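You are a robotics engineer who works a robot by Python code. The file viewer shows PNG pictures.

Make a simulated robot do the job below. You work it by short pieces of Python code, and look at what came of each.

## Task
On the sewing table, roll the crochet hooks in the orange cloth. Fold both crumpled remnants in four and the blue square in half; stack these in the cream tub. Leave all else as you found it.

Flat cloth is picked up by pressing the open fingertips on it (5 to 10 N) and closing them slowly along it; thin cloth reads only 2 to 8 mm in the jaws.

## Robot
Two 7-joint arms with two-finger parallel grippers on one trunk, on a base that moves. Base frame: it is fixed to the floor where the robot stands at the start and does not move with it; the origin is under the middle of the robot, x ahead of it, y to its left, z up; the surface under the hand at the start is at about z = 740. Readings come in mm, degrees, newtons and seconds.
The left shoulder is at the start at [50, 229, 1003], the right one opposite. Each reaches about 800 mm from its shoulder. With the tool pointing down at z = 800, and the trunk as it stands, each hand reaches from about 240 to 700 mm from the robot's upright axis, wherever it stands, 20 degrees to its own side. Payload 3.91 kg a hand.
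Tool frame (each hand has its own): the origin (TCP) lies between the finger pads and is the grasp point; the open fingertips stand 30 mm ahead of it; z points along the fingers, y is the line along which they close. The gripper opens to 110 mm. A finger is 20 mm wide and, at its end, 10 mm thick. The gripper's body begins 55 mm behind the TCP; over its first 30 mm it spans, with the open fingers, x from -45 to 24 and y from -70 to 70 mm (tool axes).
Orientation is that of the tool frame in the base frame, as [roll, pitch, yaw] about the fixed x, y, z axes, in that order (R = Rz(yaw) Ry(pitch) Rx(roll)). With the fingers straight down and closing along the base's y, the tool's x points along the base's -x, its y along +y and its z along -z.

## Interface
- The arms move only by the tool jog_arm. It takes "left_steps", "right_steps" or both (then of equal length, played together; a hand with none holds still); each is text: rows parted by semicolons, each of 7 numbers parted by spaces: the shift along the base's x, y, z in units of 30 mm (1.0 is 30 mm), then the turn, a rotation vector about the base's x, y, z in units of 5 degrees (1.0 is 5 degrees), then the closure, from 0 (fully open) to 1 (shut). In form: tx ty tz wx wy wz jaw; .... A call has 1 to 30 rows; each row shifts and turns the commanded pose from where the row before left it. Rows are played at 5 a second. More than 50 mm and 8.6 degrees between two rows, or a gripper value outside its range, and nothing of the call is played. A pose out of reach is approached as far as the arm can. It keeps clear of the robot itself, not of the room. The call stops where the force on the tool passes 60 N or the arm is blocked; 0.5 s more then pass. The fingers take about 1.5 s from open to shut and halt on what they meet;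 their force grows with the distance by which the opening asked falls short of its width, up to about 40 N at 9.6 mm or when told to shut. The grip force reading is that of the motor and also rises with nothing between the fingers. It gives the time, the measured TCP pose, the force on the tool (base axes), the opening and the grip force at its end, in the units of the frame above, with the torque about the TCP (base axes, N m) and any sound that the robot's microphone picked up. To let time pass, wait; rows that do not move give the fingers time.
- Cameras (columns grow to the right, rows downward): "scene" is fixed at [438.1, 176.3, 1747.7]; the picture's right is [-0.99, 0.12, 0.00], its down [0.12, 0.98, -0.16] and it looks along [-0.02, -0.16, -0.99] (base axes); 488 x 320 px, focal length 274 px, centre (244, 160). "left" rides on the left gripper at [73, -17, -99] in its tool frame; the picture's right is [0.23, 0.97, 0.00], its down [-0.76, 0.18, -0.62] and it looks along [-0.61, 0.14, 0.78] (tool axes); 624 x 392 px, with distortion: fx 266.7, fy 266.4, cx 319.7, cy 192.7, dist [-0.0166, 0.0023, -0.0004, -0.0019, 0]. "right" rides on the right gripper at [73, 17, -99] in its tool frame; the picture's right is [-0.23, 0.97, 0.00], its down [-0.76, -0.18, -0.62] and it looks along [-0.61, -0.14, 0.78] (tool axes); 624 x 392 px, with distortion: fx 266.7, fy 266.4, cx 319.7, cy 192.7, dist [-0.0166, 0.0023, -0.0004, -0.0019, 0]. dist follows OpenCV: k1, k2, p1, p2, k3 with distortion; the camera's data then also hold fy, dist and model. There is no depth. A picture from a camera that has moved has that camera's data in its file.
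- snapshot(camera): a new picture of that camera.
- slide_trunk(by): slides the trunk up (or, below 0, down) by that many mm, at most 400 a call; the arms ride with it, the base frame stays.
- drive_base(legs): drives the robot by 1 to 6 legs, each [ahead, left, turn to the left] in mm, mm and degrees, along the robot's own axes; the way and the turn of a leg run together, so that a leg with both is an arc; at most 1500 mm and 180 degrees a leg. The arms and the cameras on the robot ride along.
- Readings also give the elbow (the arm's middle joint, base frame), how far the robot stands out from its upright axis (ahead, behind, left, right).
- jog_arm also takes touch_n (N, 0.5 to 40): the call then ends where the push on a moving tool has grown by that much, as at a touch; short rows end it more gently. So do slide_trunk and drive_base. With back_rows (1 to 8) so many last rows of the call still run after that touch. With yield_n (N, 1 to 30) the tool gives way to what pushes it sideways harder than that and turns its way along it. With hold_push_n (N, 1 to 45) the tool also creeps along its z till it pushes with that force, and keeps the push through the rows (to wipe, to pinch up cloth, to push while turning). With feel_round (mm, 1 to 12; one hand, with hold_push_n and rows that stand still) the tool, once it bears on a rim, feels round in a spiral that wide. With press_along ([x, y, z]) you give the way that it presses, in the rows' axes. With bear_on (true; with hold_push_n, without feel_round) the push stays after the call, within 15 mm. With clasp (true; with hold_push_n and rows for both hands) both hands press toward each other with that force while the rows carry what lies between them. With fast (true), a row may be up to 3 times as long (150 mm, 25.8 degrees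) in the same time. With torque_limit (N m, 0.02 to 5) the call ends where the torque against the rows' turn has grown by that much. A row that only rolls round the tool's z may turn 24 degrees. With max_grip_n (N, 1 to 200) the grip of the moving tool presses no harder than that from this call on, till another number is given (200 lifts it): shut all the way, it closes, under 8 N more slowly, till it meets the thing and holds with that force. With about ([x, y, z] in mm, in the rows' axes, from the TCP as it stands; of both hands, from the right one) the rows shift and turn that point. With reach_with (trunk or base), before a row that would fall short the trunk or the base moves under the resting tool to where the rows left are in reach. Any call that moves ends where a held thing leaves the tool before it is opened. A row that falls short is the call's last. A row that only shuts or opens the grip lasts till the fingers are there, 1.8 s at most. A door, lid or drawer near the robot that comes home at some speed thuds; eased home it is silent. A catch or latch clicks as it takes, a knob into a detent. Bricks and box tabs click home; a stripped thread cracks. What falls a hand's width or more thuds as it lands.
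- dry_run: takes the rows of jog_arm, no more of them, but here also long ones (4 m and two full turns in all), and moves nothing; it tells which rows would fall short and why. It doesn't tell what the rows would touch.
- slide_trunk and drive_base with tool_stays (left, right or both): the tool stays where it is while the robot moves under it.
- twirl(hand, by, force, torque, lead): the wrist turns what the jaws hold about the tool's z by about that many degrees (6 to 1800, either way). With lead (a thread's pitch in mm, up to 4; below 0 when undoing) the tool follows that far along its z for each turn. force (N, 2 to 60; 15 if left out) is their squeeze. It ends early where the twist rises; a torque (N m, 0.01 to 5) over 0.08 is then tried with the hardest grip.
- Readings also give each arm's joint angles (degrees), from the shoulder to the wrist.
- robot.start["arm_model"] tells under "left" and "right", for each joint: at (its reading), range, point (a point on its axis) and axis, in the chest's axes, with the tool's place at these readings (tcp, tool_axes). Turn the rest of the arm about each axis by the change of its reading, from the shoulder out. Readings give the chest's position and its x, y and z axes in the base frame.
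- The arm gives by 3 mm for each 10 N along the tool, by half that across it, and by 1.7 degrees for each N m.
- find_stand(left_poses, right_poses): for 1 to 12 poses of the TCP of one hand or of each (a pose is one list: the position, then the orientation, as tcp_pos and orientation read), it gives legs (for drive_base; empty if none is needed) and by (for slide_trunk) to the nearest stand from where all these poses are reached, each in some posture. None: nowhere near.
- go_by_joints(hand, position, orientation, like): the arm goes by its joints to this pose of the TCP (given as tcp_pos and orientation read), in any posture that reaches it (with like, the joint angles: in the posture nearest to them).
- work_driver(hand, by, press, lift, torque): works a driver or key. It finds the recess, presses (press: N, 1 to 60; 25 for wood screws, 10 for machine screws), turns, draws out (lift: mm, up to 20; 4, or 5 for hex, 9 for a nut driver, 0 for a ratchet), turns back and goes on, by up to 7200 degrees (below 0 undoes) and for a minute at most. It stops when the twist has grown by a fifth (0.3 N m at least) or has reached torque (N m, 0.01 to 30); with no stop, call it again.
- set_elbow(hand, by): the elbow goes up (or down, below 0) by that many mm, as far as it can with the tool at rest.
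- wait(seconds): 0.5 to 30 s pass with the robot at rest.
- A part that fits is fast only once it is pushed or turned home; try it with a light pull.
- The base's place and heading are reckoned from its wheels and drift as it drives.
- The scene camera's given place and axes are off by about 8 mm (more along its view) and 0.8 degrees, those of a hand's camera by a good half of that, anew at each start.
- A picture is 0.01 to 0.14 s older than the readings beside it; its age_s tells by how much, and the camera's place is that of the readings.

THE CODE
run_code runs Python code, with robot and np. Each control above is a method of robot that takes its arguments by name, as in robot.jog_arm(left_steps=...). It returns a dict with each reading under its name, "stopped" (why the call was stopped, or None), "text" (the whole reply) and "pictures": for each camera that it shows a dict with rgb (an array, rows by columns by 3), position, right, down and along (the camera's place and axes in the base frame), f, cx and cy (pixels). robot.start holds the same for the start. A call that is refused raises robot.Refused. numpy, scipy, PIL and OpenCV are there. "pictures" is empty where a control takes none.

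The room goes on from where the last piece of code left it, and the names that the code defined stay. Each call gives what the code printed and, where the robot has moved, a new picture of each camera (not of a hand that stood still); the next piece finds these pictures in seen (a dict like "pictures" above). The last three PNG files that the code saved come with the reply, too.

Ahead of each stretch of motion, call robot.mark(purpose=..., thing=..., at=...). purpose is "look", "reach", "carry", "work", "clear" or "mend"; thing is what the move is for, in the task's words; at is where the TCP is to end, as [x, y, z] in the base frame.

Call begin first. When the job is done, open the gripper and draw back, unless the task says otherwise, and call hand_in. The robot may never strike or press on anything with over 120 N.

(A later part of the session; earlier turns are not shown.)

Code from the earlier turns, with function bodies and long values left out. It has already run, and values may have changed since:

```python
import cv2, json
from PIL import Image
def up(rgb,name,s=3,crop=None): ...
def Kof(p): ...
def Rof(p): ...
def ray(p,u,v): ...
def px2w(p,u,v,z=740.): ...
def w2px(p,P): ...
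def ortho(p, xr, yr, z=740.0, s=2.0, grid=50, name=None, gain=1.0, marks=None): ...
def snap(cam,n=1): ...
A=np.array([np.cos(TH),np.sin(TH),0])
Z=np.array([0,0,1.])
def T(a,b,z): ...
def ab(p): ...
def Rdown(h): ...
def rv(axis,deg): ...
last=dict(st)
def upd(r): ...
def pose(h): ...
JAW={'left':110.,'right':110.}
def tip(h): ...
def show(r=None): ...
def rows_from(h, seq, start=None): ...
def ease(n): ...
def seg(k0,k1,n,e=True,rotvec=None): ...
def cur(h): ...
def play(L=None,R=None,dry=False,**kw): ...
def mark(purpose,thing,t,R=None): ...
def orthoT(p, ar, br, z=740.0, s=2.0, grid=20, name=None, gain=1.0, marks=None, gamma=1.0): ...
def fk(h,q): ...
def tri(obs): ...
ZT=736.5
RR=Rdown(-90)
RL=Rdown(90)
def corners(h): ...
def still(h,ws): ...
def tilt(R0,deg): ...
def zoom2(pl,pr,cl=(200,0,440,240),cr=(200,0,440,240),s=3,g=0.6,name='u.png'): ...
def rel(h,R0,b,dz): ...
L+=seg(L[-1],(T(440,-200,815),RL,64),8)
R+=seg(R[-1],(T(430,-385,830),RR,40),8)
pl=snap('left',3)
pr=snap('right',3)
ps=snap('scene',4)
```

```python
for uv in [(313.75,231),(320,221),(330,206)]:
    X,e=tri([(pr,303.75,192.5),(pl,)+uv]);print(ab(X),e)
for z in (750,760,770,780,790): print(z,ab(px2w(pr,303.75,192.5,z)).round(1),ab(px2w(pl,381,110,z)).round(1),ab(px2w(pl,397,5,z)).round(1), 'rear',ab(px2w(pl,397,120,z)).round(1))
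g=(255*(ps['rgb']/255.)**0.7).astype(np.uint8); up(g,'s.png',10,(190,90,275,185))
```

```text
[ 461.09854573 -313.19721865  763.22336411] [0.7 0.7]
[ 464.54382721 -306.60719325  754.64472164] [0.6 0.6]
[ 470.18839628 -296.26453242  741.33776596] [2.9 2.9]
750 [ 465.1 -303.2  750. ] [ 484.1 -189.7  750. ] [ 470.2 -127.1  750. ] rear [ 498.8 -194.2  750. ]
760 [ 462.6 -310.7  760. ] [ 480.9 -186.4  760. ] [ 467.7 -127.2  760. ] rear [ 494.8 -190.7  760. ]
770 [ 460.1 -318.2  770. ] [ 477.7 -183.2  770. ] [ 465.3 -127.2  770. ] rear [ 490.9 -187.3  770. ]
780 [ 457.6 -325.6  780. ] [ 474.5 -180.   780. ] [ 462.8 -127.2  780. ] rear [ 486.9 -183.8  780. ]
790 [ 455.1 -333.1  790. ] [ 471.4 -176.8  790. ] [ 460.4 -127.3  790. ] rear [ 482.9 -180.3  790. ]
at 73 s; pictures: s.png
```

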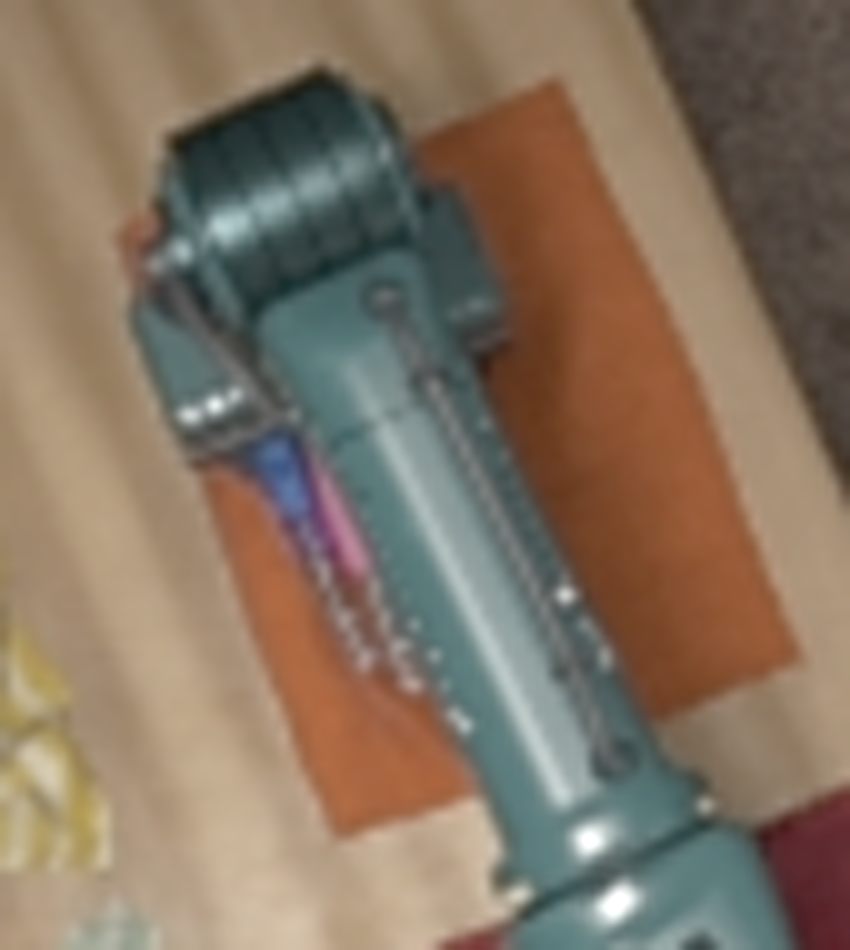

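```python
ZL=738.0
mark('work','press the orange cloth snug round the hooks',T(461,-220,744))
k1=(T(470,-220,790),RL,76); k2=(T(471,-220,740.5),RL,74)
L=seg(cur('left'),k1,3)+seg(k1,k2,5)
r=play(L=L); show()
```

```text
left tip(a,b,z) [ 471.8 -219.7  740.9] zdir [ 0.  0. -1.] xdir [0. 1. 0.] w 73.1 gf 0.1 F [0.1, -0.2, 0.5] q [87, -8, -93, 54, 89, -86, -13]
right tip(a,b,z) [ 430.8 -385.2  829.3] zdir [-0.   -0.01 -1.  ] xdir [-0.   -1.    0.01] w 40.3 gf 0.1 F [0.4, 0.1, -0.1] q [101, 46, -98, 87, -83, 91, 116]
t 75.3 chest [0.0, 0.2, 1001.2] base [2.6, 0.6, -0.1]
at 75 s; pictures: scene, left
```

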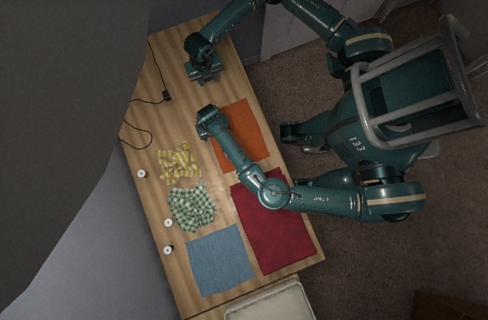

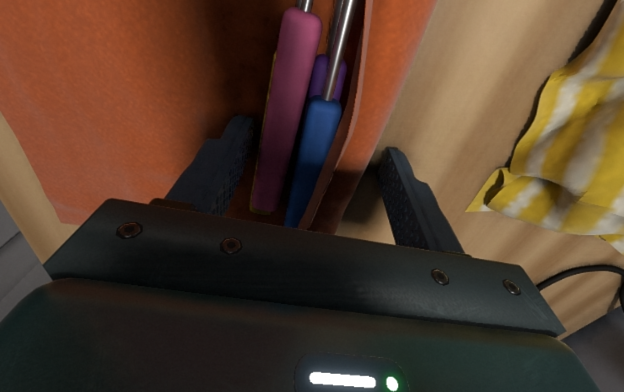

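```python
L=[(T(468,-220,740.5),RL,60),(T(465,-220,741),RL,50),(T(463,-220,743),RL,43),(T(461.5,-220,745),RL,37),(T(461,-220,746),RL,33),(T(461,-220,746),RL,0)]
r=play(L=L,max_grip_n=12); show()
zoom2(snap('left',2),snap('right',2),(220,0,440,250),(220,70,440,320),s=3)
```

```text
left tip(a,b,z) [ 460.9 -220.5  747.6] zdir [ 0.  0. -1.] xdir [-0.01  1.    0.  ] w 31.0 gf 10.8 F [0.1, 0.5, 3.5] q [87, -7, -93, 57, 89, -87, -10]
right tip(a,b,z) [ 430.8 -385.2  829.3] zdir [-0.   -0.01 -1.  ] xdir [-0.   -1.    0.01] w 40.3 gf 0.0 F [0.3, 0.0, 0.0] q [101, 46, -98, 87, -83, 91, 116]
t 78.6 chest [0.0, 0.2, 1001.3] base [2.6, 0.6, -0.1]
at 80 s; pictures: scene, left, u.png
```

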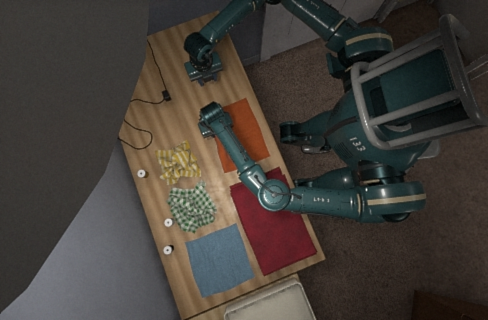

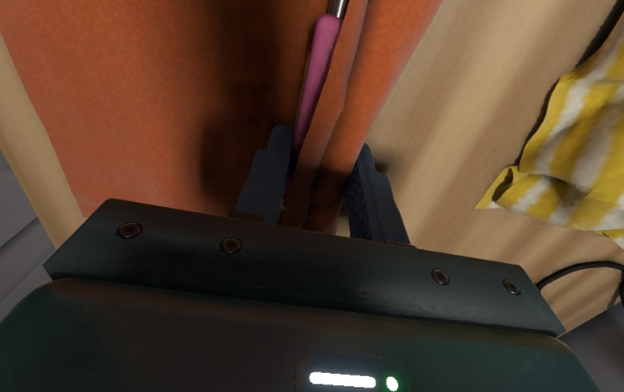

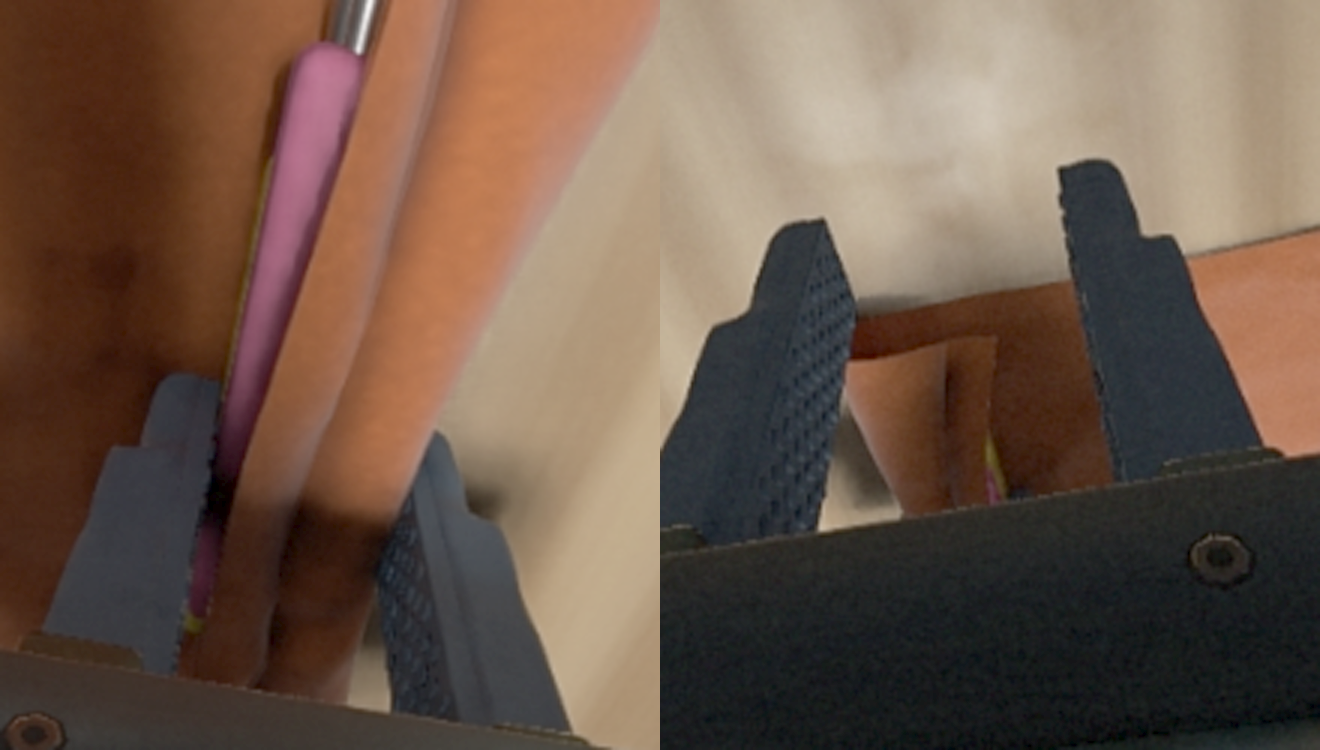

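```python
mark('reach','near edge of the orange cloth',T(330,-124,ZL))
k0=(T(461,-220,747),RL,40); k1=(T(460,-218,790),RL,42); k2=(T(400,-165,795),RL,32); k3=(T(330,-124,762),RL,24)
L=[k0]+seg(k0,k1,3)+seg(k1,k2,3,e=False)+seg(k2,k3,5)
r0=cur('right'); r1=(T(330,-268,761),RR,24)
R=[r0]*3+seg(r0,r1,9)
play(L=L,R=R,dry=True)
r=play(L=L,R=R); show()
pl,pr=snap('left'),snap('right')
a=orthoT(pl,(270,520),(-240,-20),z=738.5,s=3,gamma=0.8)
b=orthoT(pr,(270,520),(-370,-150),z=737.5,s=3,gamma=0.7)
Image.fromarray(np.hstack([a,b])).save('g.png')
```

```text
every row is in reach
left tip(a,b,z) [ 329.8 -123.9  760.2] zdir [-0.01 -0.01 -1.  ] xdir [ 0.    1.   -0.01] w 23.5 gf 0.0 F [0.1, -0.2, 0.3] q [89, 11, -93, 106, 89, -87, 20]
right tip(a,b,z) [ 329.4 -268.2  761.1] zdir [-0.  0. -1.] xdir [-0. -1. -0.] w 25.2 gf 0.0 F [0.2, 0.0, 0.1] q [97, 48, -102, 119, -89, 82, 145]
t 83.6 chest [-0.1, 0.2, 1001.1] base [2.6, 0.6, -0.1]
at 84 s; pictures: scene, right, left, g.png
```

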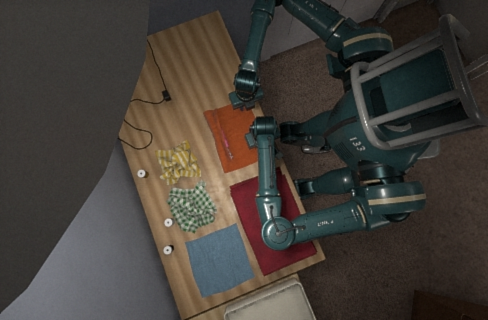

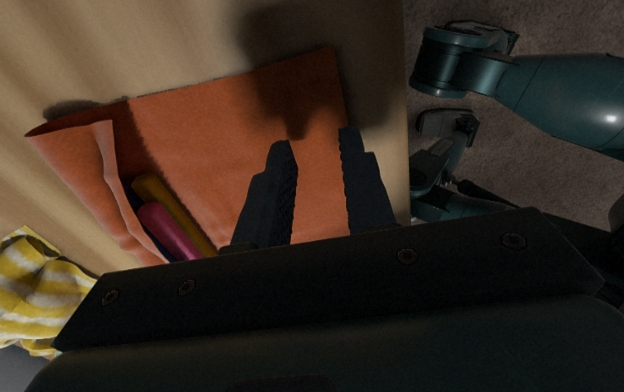

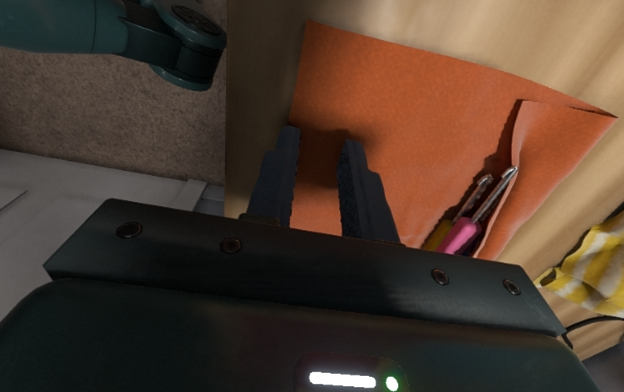

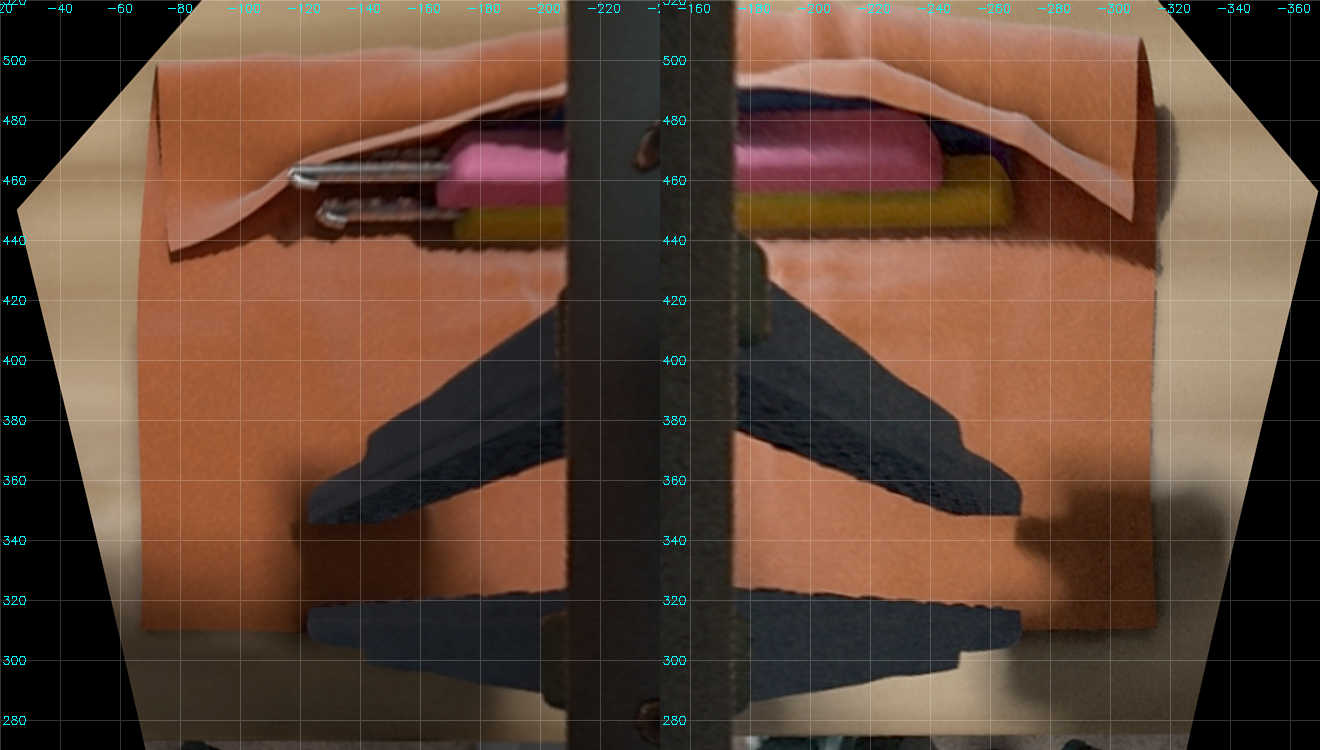

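```python
def pinch(hands,w0,push=6,grip=20,n0=4):
    ws=[w0]*n0
    a={h+'_steps':still(h,ws) for h in hands}
    r=upd(robot.jog_arm(**a,hold_push_n=push,max_grip_n=grip))
    f={h:last[h+'_wrist_force'][2] for h in hands}
    if min(f.values())<0.6*push:
        r=upd(robot.jog_arm(**a,hold_push_n=push)); f={h:last[h+'_wrist_force'][2] for h in hands}
    print('pressed',f,{h:np.round(ab(tip(h)),1) for h in hands})
    ws=list(np.arange(w0-6,9,-6))+[0]
    a={h+'_steps':still(h,ws) for h in hands}
    r=upd(robot.jog_arm(**a,hold_push_n=push,max_grip_n=grip))
    for h in hands: JAW[h]=0
    show(r); return r
L=seg(cur('left'),(T(327,-124,ZL+3),RL,24),3); R=seg(cur('right'),(T(327,-268,ZT+3),RR,24),3)
r=play(L=L,R=R)
r=pinch(['left','right'],24,grip=15)
zoom2(snap('left'),snap('right'),(220,0,440,200),(200,0,420,200),s=3)
```

```text
pressed {'left': 7.5, 'right': 7.1} {'left': array([ 327.3, -124.1,  739.8]), 'right': array([ 328.3, -268. ,  737.3])}
left tip(a,b,z) [ 326.3 -124.2  739.7] zdir [ 0. -0. -1.] xdir [ 0.  1. -0.] w 0.3 gf 39.8 F [-0.5, -0.9, 6.3] q [87, 10, -95, 106, 86, -85, 21]
right tip(a,b,z) [ 327.8 -267.7  737.1] zdir [ 0.01  0.   -1.  ] xdir [ 0. -1. -0.] w 1.7 gf 16.7 F [0.1, 1.7, 6.0] q [94, 48, -103, 119, -93, 80, 146]
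t 87.9 chest [-0.7, 0.0, 1001.2] base [2.6, 0.6, -0.1]
at 88 s; pictures: scene, right, left, u.png
```

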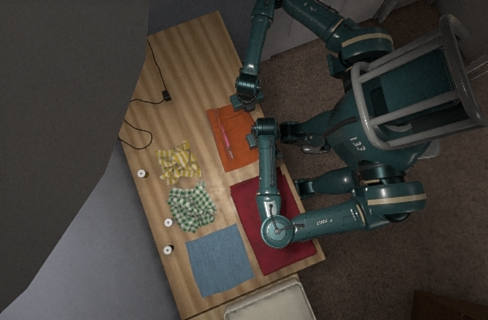

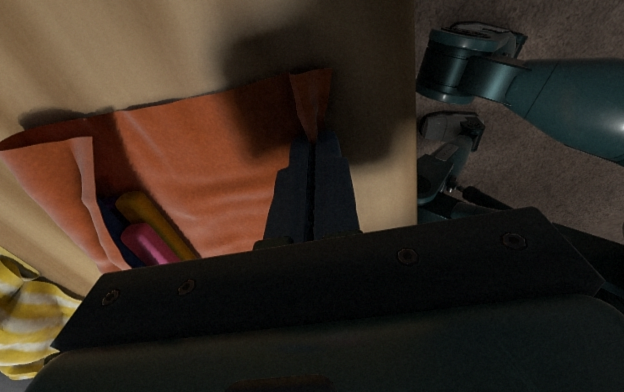

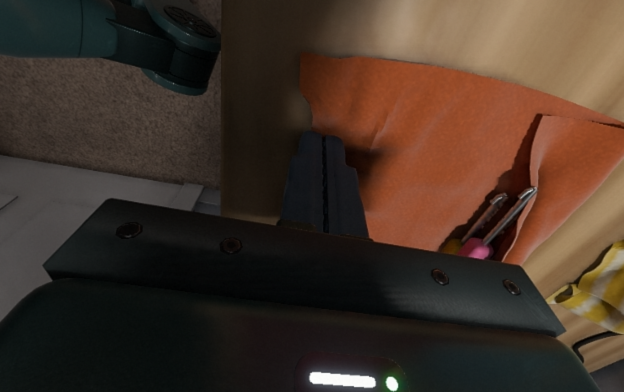

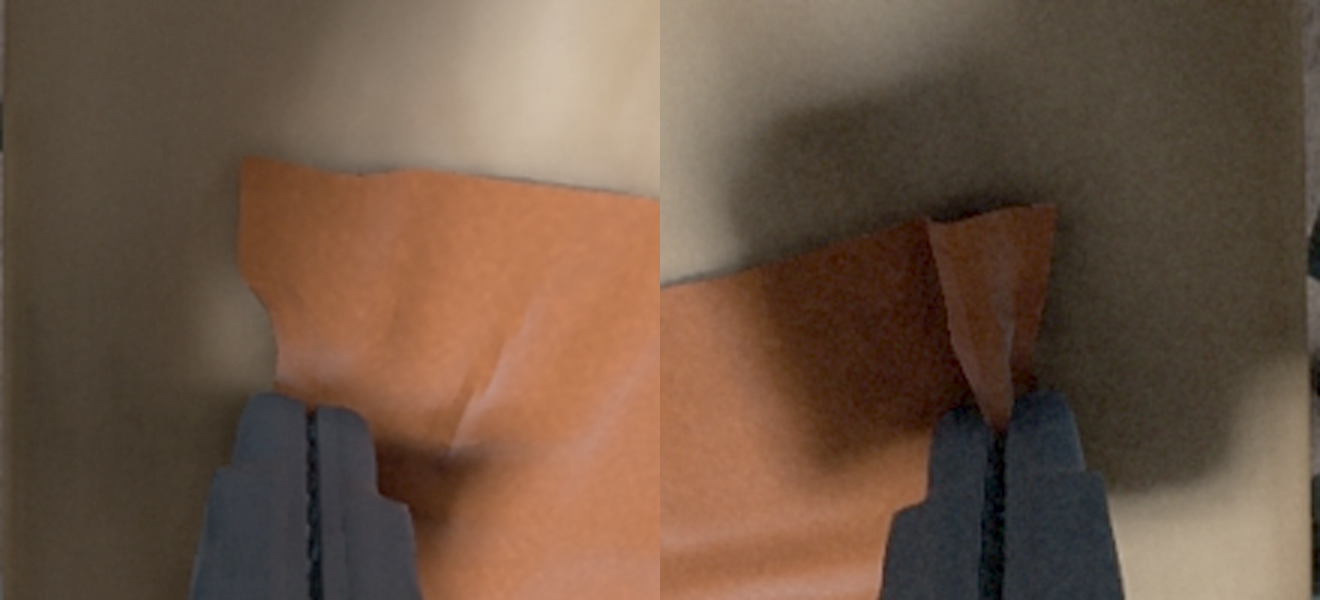

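```python
pl=snap('left')
e=ab(px2w(pl,312,125,739)); print(e, ab(px2w(pl,301,80,739)))
def pinch(hands,w0,push=6,grip=20,n0=4,step=4):
    ws=[w0]*n0
    a={h+'_steps':still(h,ws) for h in hands}
    r=upd(robot.jog_arm(**a,hold_push_n=push,max_grip_n=grip))
    f={h:last[h+'_wrist_force'][2] for h in hands}
    if min(f.values())<0.6*push:
        r=upd(robot.jog_arm(**a,hold_push_n=push)); f={h:last[h+'_wrist_force'][2] for h in hands}
    print('pressed',f,{h:np.round(ab(tip(h)),1) for h in hands})
    ws=list(np.arange(w0-step,9,-step))+[0]
    a={h+'_steps':still(h,ws) for h in hands}
    r=upd(robot.jog_arm(**a,hold_push_n=push,max_grip_n=grip))
    for h in hands: JAW[h]=0
    show(r); return r
mark('mend','near edge of the orange cloth',T(e[0]+21,-124,ZL))
k0=cur('left'); k1=(k0[0]+7*Z,RL,0); k2=(T(e[0]+21,-124,747),RL,32); k3=(T(e[0]+21,-124,742),RL,32)
r=play(L=[k1]+seg(k1,k2,3)+[k3])
r=pinch(['left'],32,grip=20)
zoom2(snap('left'),snap('right'),(220,0,440,200),(200,0,420,200),s=3)
```

```text
[ 319.10869375 -109.67007161  739.        ] [309.59793367 -89.15272723 739.        ]
pressed {'left': 6.5} {'left': array([ 340.3, -123.5,  739.7])}
left tip(a,b,z) [ 339.9 -123.9  739.5] zdir [-0.  0. -1.] xdir [-0.01  1.    0.  ] w 6.4 gf 19.8 F [0.0, 0.3, 6.1] q [87, 11, -94, 104, 86, -86, 18]
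right tip(a,b,z) [ 327.8 -267.7  737.1] zdir [ 0.01  0.   -1.  ] xdir [-0. -1. -0.] w 1.7 gf 17.0 F [-0.1, 1.8, 6.0] q [94, 48, -103, 119, -93, 80, 146]
t 93.2 chest [-0.6, 0.0, 1001.2] base [2.6, 0.6, -0.1]
at 93 s; pictures: scene, left, u.png
```

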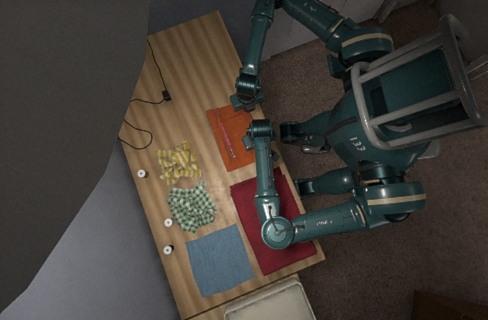

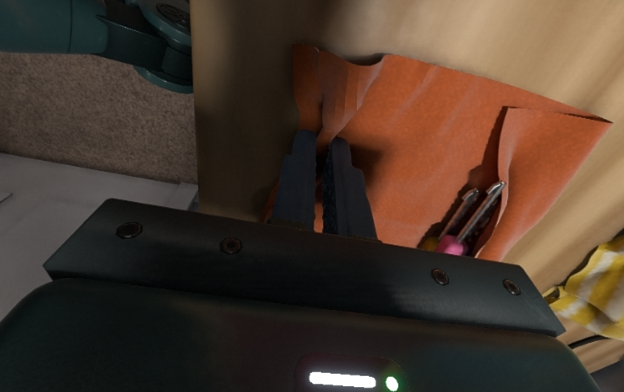

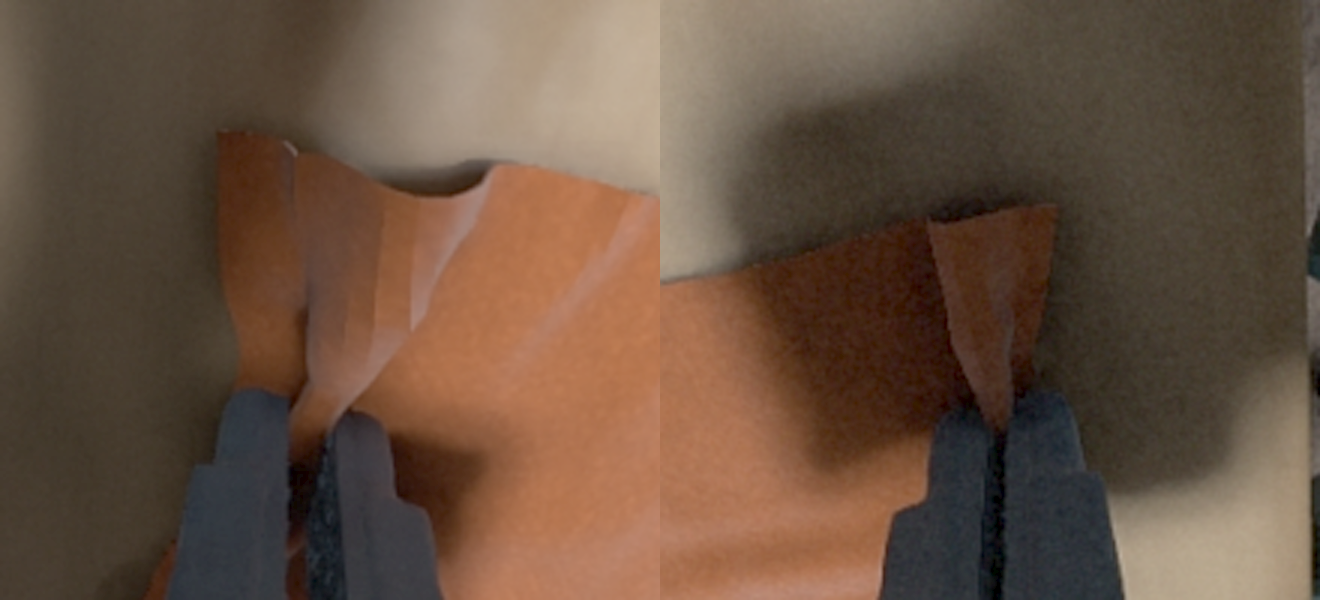

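```python
pl,pr=snap('left',2),snap('right',2)
a=orthoT(pl,(290,520),(-220,-20),z=738.5,s=3,gamma=0.8)
b=orthoT(pr,(290,520),(-370,-170),z=737.5,s=3,gamma=0.7)
Image.fromarray(np.hstack([a,b])).save('g.png')
orthoT(snap('scene',4),(280,540),(-360,-40),z=750,s=3,name='s.png',gamma=0.7);
```

```text
at 93 s; pictures: g.png, s.png
```

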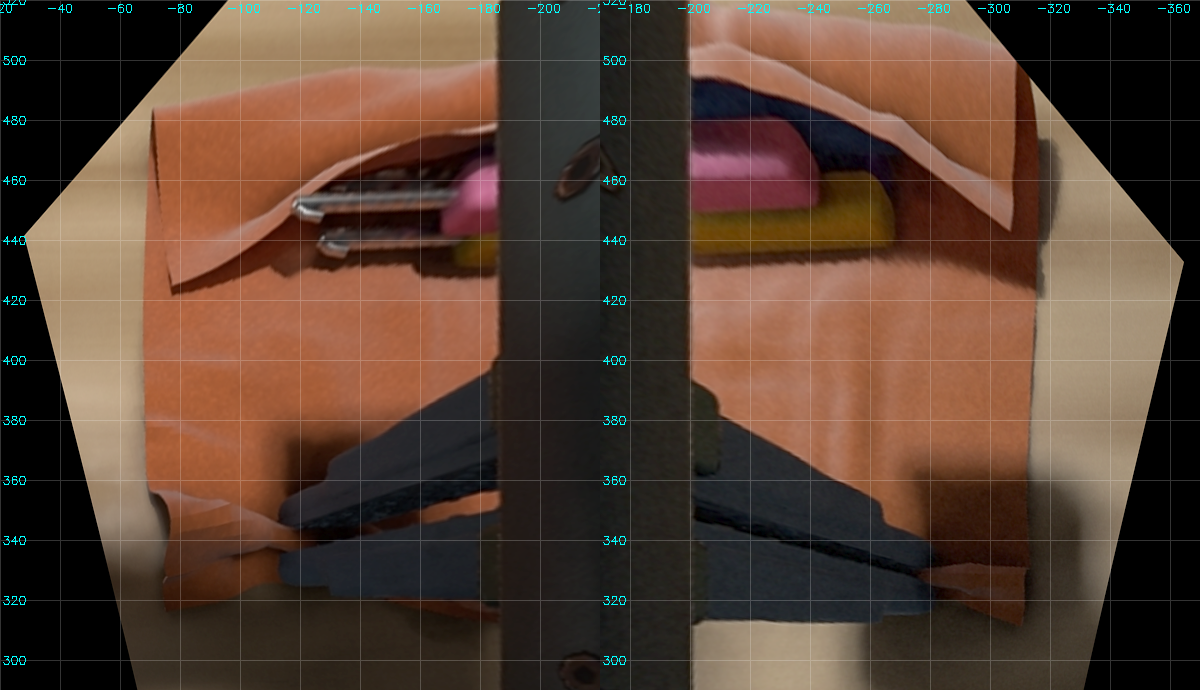

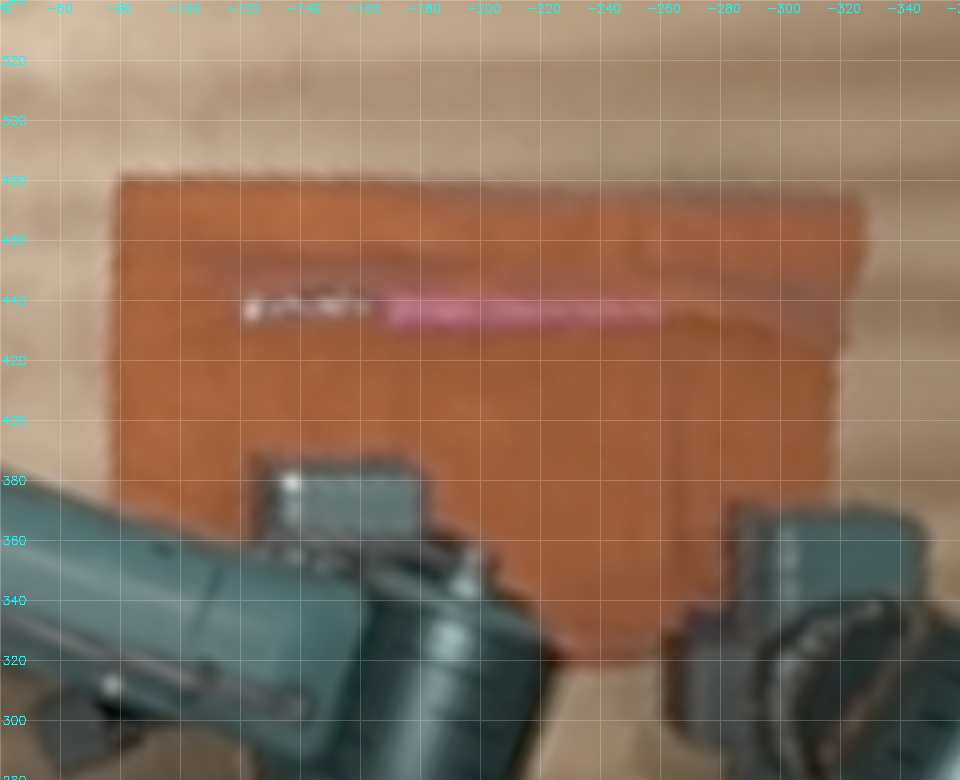

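```python
def involute(rho,a0,z0):
    pts=[]
    for d in (12,28,46,66,88): t=np.radians(d); pts.append((a0-rho*np.cos(t),z0+rho*np.sin(t)))
    r2=rho-29
    for d in (112,135,155,170): t=np.radians(d); pts.append((a0-r2*np.cos(t),z0+29+r2*np.sin(t)))
    return pts
pl_=involute(89,434,740)+[(493,769),(492,760),(491,754)]
pr_=involute(104,436,738)+[(509,765),(502,751),(494,744)]
tl=[0,-1,-3,-5,-8,-11,-14,-17,-19,-20,-20,-20]
L=[(T(a,-124.5,z),tilt(RL,t),0) for (a,z),t in zip(pl_,tl)]; R=[(T(a,-267.5,z),tilt(RR,t),0) for (a,z),t in zip(pr_,tl)]
print(np.round(pl_),np.round(pr_))
mark('work','wind the orange cloth round the hooks',T(494,-268,744))
d=play(L=L,R=R,dry=True)
if 'every row' in d['text']:
    r=play(L=L,R=R); show()
    orthoT(snap('scene',4),(340,600),(-360,-40),z=755,s=3,name='s.png',gamma=0.7)
```

```text
[[347. 759.]
 [355. 782.]
 [372. 804.]
 [398. 821.]
 [431. 829.]
 [456. 825.]
 [476. 811.]
 [488. 794.]
 [493. 779.]
 [493. 769.]
 [492. 760.]
 [491. 754.]] [[334. 760.]
 [344. 787.]
 [364. 813.]
 [394. 833.]
 [432. 842.]
 [464. 837.]
 [489. 820.]
 [504. 799.]
 [510. 780.]
 [509. 765.]
 [502. 751.]
 [494. 744.]]
every row is in reach
left tip(a,b,z) [ 491.9 -124.1  751.6] zdir [-0.34  0.01 -0.94] xdir [0.01 1.   0.01] w 6.4 gf 20.0 F [0.8, 0.0, 0.2] q [83, 4, -86, 51, 100, -98, -27]
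right tip(a,b,z) [ 493.1 -267.7  741.3] zdir [-0.34 -0.   -0.94] xdir [ 0. -1.  0.] w 1.7 gf 16.1 F [0.4, 0.2, 0.4] q [88, 8, -100, 42, -77, 100, 108]
t 96.1 chest [-0.1, -0.1, 1002.9] base [2.6, 0.6, -0.1]
at 96 s; pictures: scene, right, left, s.png
```

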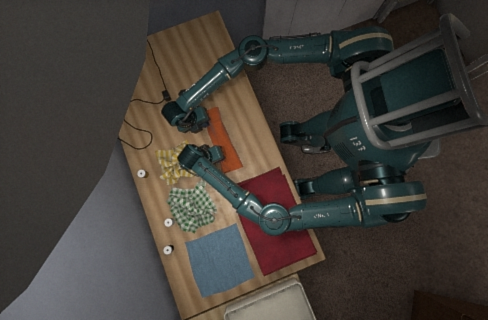

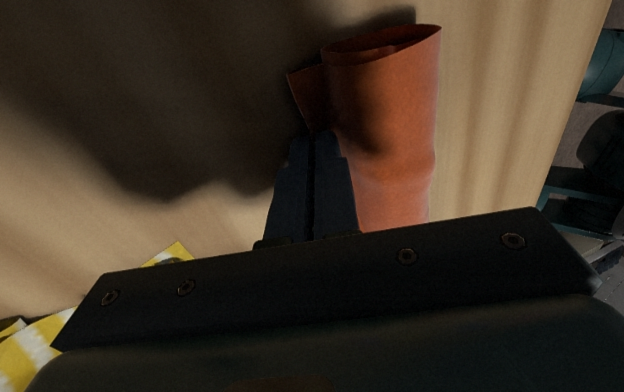

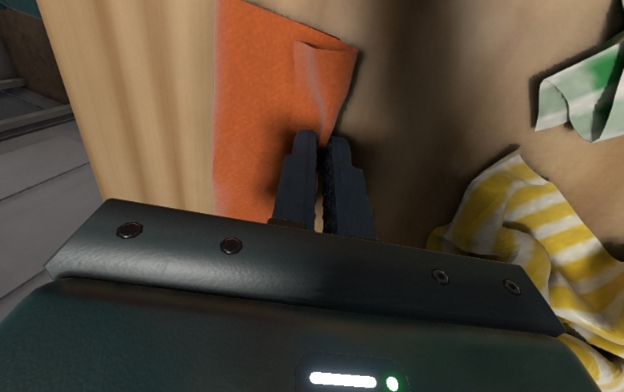

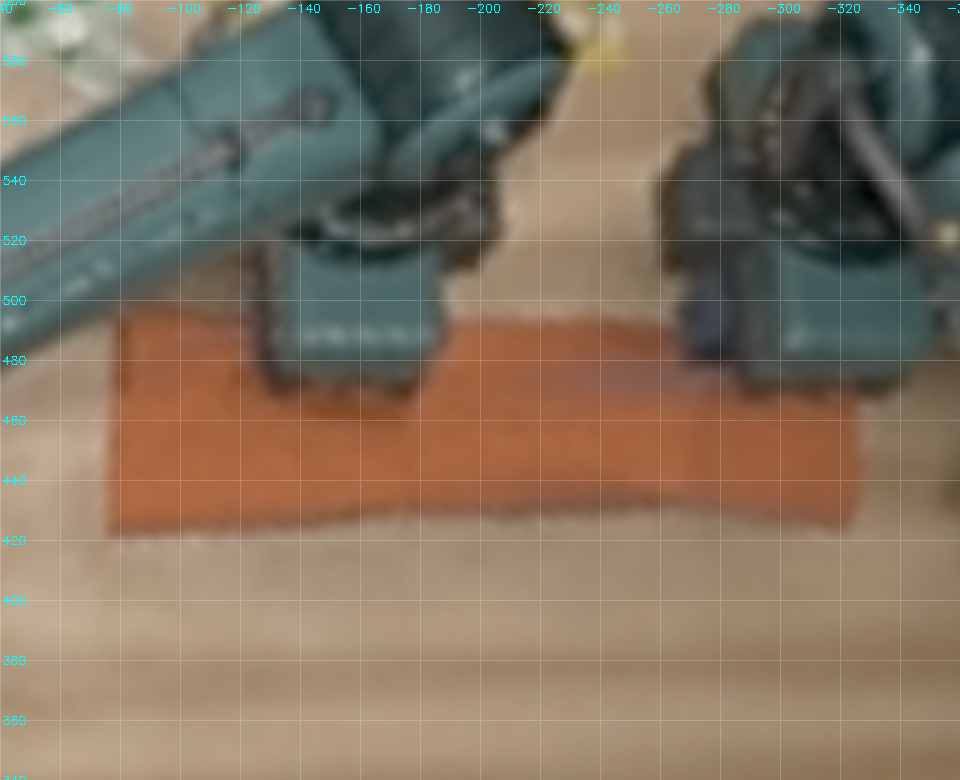

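```python
mark('clear','end of the orange cloth',T(440,-385,830))
L=[(T(498,-124,752),tilt(RL,-18),20),(T(506,-124,749),tilt(RL,-13),22),(T(516,-124,745),tilt(RL,-8),22),(T(527,-124,743),tilt(RL,-3),22),(T(537,-124,746),tilt(RL,0),24),(T(538,-126,772),RL,30)]
R=[(T(501,-268,743.5),tilt(RR,-18),18),(T(509,-268,743),tilt(RR,-13),22),(T(518,-268,742),tilt(RR,-8),22),(T(528,-268,741),tilt(RR,-3),22),(T(538,-268,744),tilt(RR,0),24),(T(538,-275,772),RR,30)]
L+=seg(L[-1],(T(510,-150,812),RL,50),2,e=False); R+=seg(R[-1],(T(510,-315,812),RR,40),2,e=False)
L+=seg(L[-1],(T(460,-205,812),RL,76),5); R+=seg(R[-1],(T(455,-370,830),RR,40),5)
r=play(L=L,R=R); show()
pl,pr=snap('left',2),snap('right',2)
a=orthoT(pl,(380,560),(-330,-60),z=750,s=3,gamma=0.8)
b=orthoT(pr,(380,560),(-380,-220),z=750,s=3,gamma=0.7)
Image.fromarray(np.hstack([a,b])).save('g.png')
orthoT(snap('scene',4),(340,600),(-360,-40),z=750,s=3,name='s.png',gamma=0.7);
```

```text
left tip(a,b,z) [ 459.4 -204.7  812.4] zdir [ 0.  0. -1.] xdir [0. 1. 0.] w 75.7 gf 0.1 F [0.2, 0.0, 0.2] q [93, -4, -89, 63, 92, -92, -8]
right tip(a,b,z) [ 454.6 -370.1  830. ] zdir [-0.01  0.   -1.  ] xdir [-0. -1. -0.] w 40.0 gf 0.0 F [0.0, 0.2, -0.3] q [101, 40, -99, 81, -81, 90, 115]
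t 99.1 chest [0.0, -0.1, 1001.9] base [2.6, 0.6, -0.1]
at 99 s; pictures: scene, right, left, g.png, s.png
```

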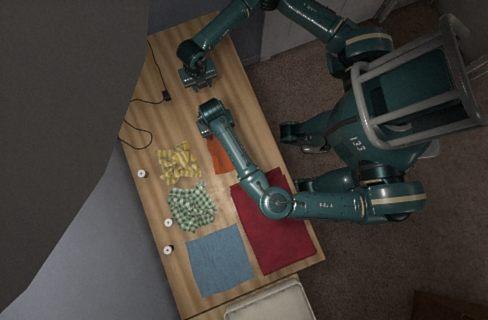

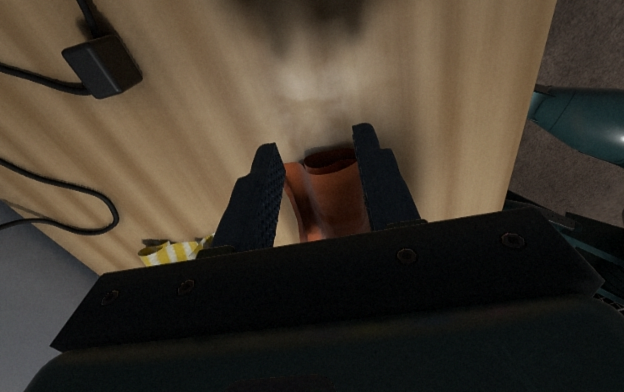

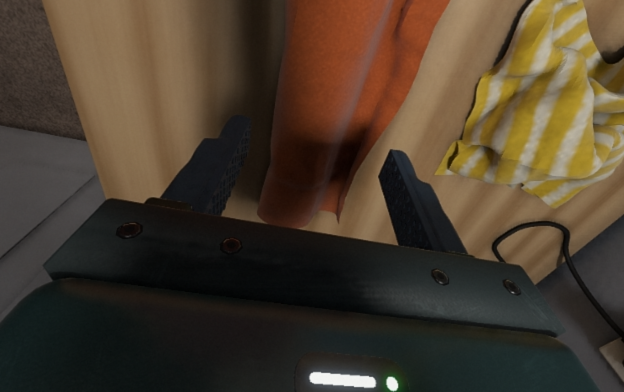

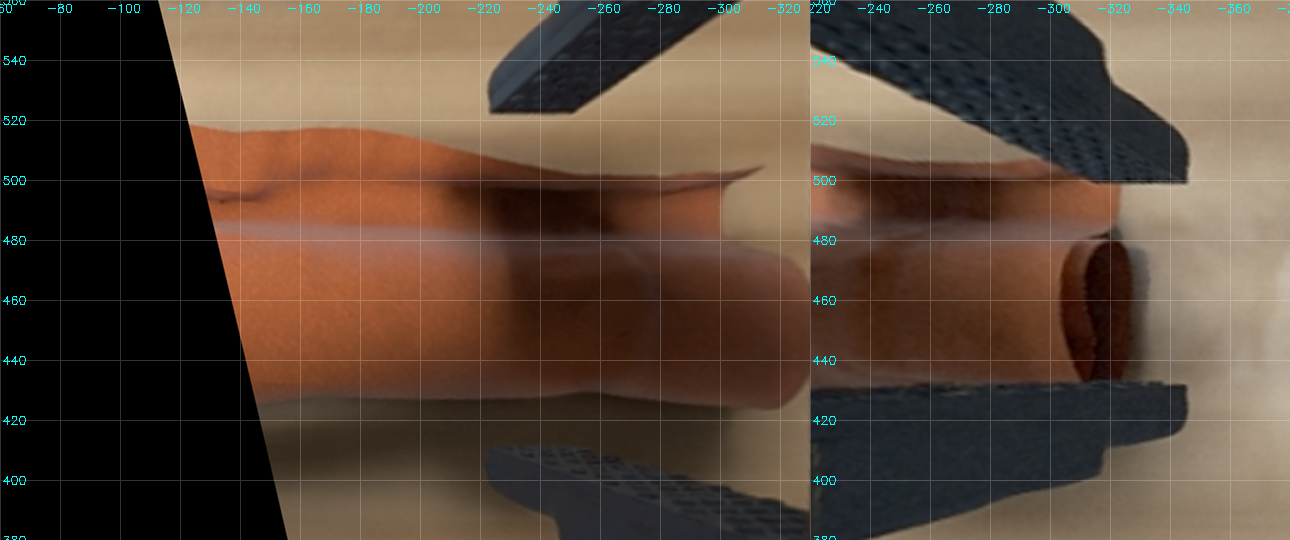

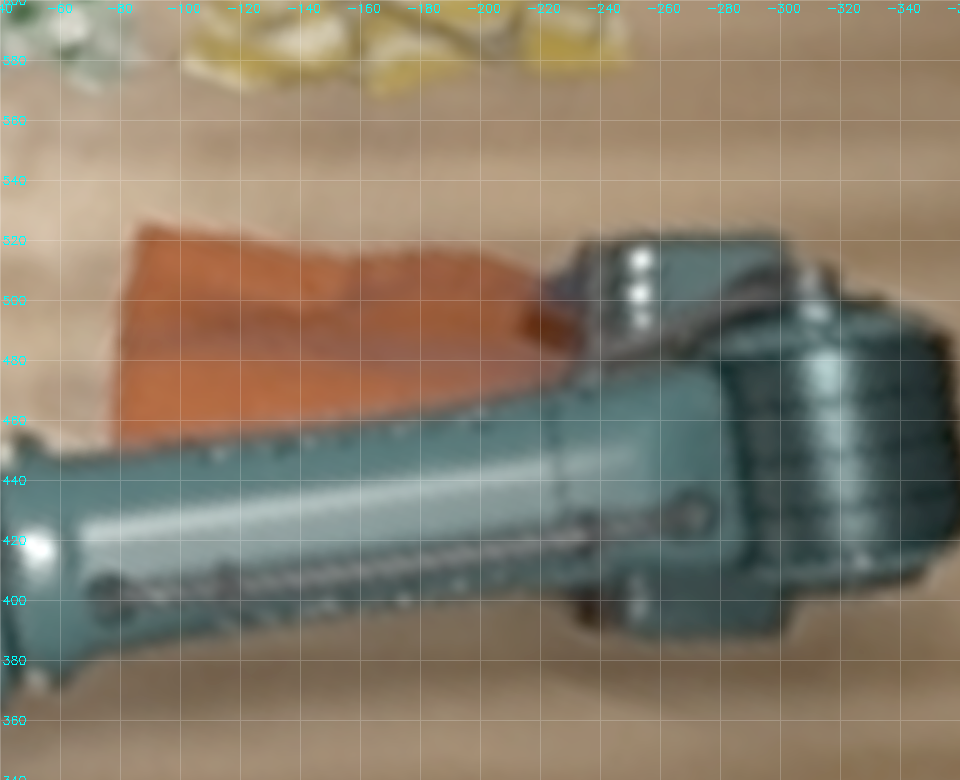

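```python
mark('reach','orange roll',T(454,-222,745))
L=seg(cur('left'),(T(585,-50,830),RL,36),9)
r0=cur('right'); r1=(T(454,-222,795),RR,68)
R=[r0]+seg(r0,r1,8)
r=play(L=L,R=R); show()
pr=snap('right',2)
orthoT(pr,(380,560),(-330,-110),z=752,s=4,gamma=0.7,name='r.png');
```

```text
left tip(a,b,z) [585.7 -50.  829.9] zdir [-0. -0. -1.] xdir [-0.01  1.   -0.  ] w 35.7 gf 0.0 F [0.0, -0.3, -0.2] q [94, 17, -88, 62, 92, -95, -30]
right tip(a,b,z) [ 455.  -221.6  794.5] zdir [ 0. -0. -1.] xdir [-0. -1.  0.] w 69.0 gf 0.1 F [0.2, 0.3, -0.2] q [98, 26, -98, 88, -83, 85, 136]
t 101.4 chest [0.3, 0.0, 1000.9] base [2.6, 0.6, -0.1]
at 101 s; pictures: scene, right, left, r.png
```

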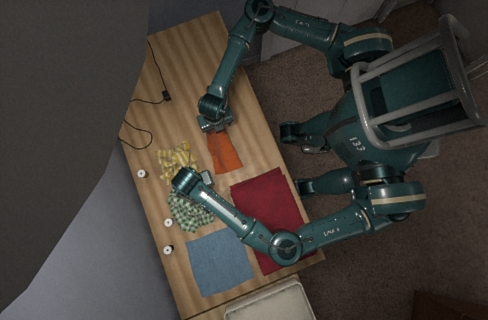

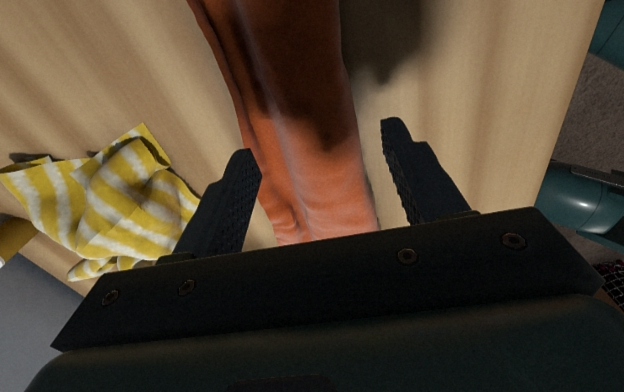

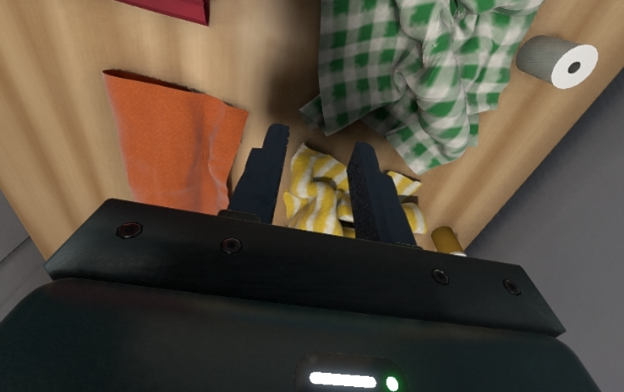

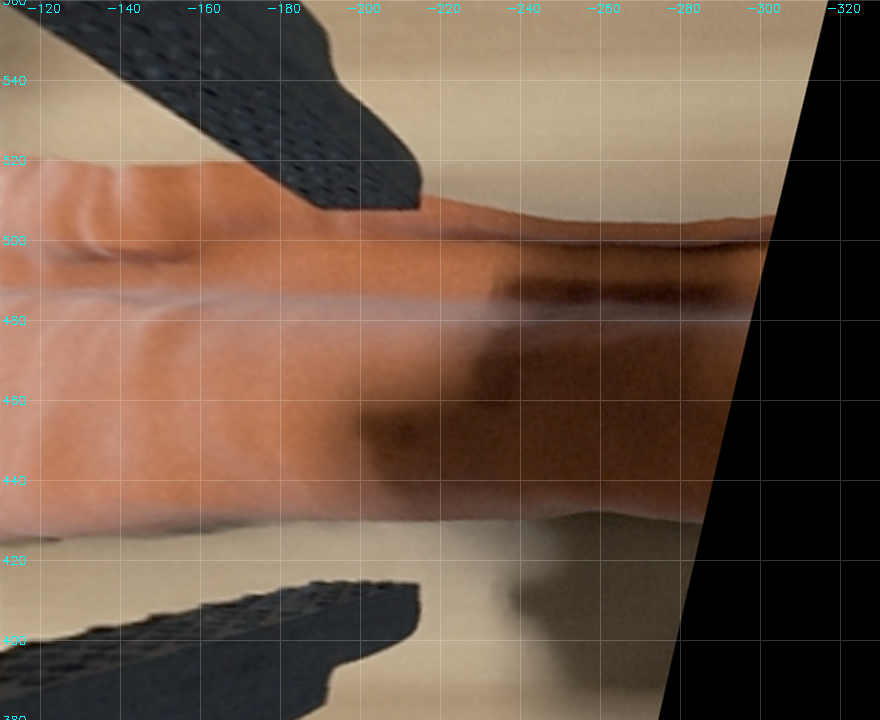

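```python
k1=(T(457,-222,754),RR,64)
R=seg(cur('right'),k1,4)+[(T(455,-222,751),RR,56),(T(453.5,-222,748),RR,49),(T(452.5,-222,745.5),RR,43),(T(452,-222,744),RR,38),(T(452,-222,744),RR,0)]
r=play(R=R,max_grip_n=14); show()
zoom2(snap('left'),snap('right'),(60,20,300,240),(200,20,440,240),s=3)
```

```text
left tip(a,b,z) [585.6 -50.2 829.8] zdir [-0. -0. -1.] xdir [-0.01  1.   -0.  ] w 35.7 gf 0.0 F [0.0, -0.2, -0.2] q [94, 17, -88, 62, 92, -95, -30]
right tip(a,b,z) [ 453.  -222.6  746.5] zdir [ 0.01  0.   -1.  ] xdir [-0.01 -1.   -0.  ] w 32.2 gf 11.6 F [0.6, 1.0, 2.8] q [93, 26, -101, 88, -87, 80, 137]
t 105.1 chest [0.4, 0.1, 1000.9] base [2.7, 0.6, -0.1]
at 106 s; pictures: scene, right, u.png
```

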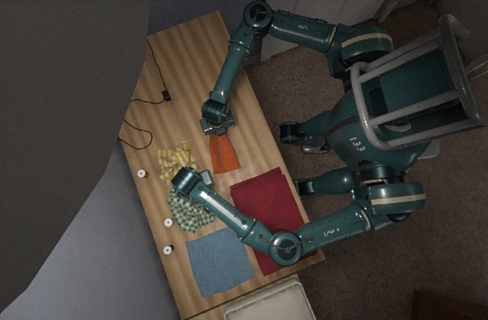

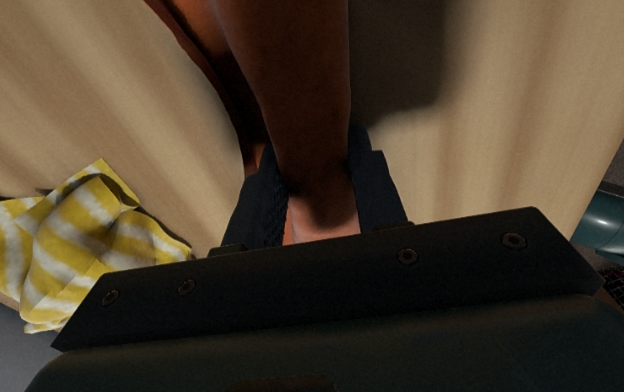

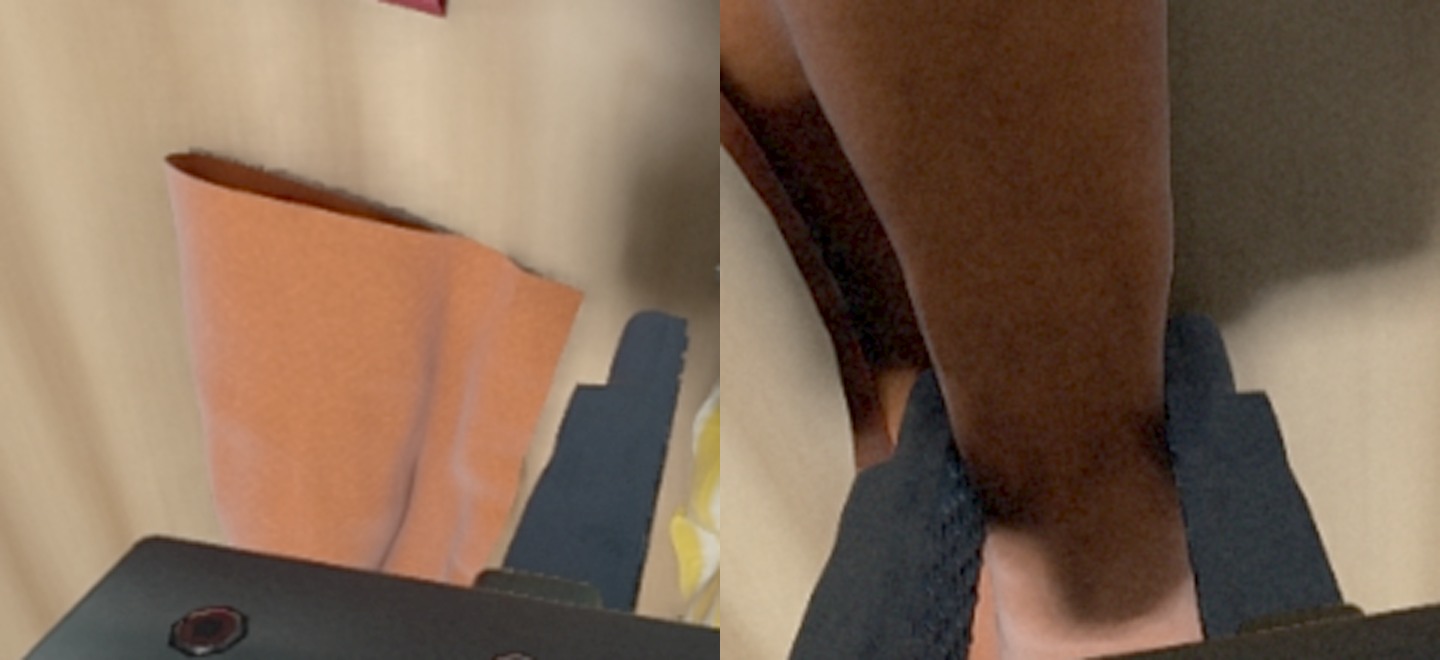

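```python
mark('carry','orange roll, to lay it on its loose end',T(480,-505,746))
k0=cur('right'); k1=(T(448,-232,795),RR,0); k2=(T(430,-262,805),tilt(RR,-8),0)
r=play(R=seg(k0,k1,4)+seg(k1,k2,3)); show()
zoom2(snap('left',2),snap('right',2),(60,20,300,240),(200,0,440,220),s=3)
g=(255*(snap('scene',4)['rgb']/255.)**0.7).astype(np.uint8); up(g,'s.png',10,(190,80,275,185))
```

```text
left tip(a,b,z) [585.6 -50.3 829.9] zdir [-0. -0. -1.] xdir [-0.01  1.   -0.  ] w 35.7 gf 0.0 F [0.2, -0.1, -0.1] q [94, 17, -88, 62, 92, -95, -30]
right tip(a,b,z) [ 429.1 -261.7  803.6] zdir [-0.14  0.   -0.99] xdir [ 0.01 -1.   -0.  ] w 31.0 gf 11.0 F [0.1, 0.6, -0.9] q [98, 30, -99, 86, -77, 92, 129]
t 108.2 chest [0.2, 0.2, 1001.7] base [2.6, 0.6, -0.1]
at 108 s; pictures: scene, right, u.png, s.png
```

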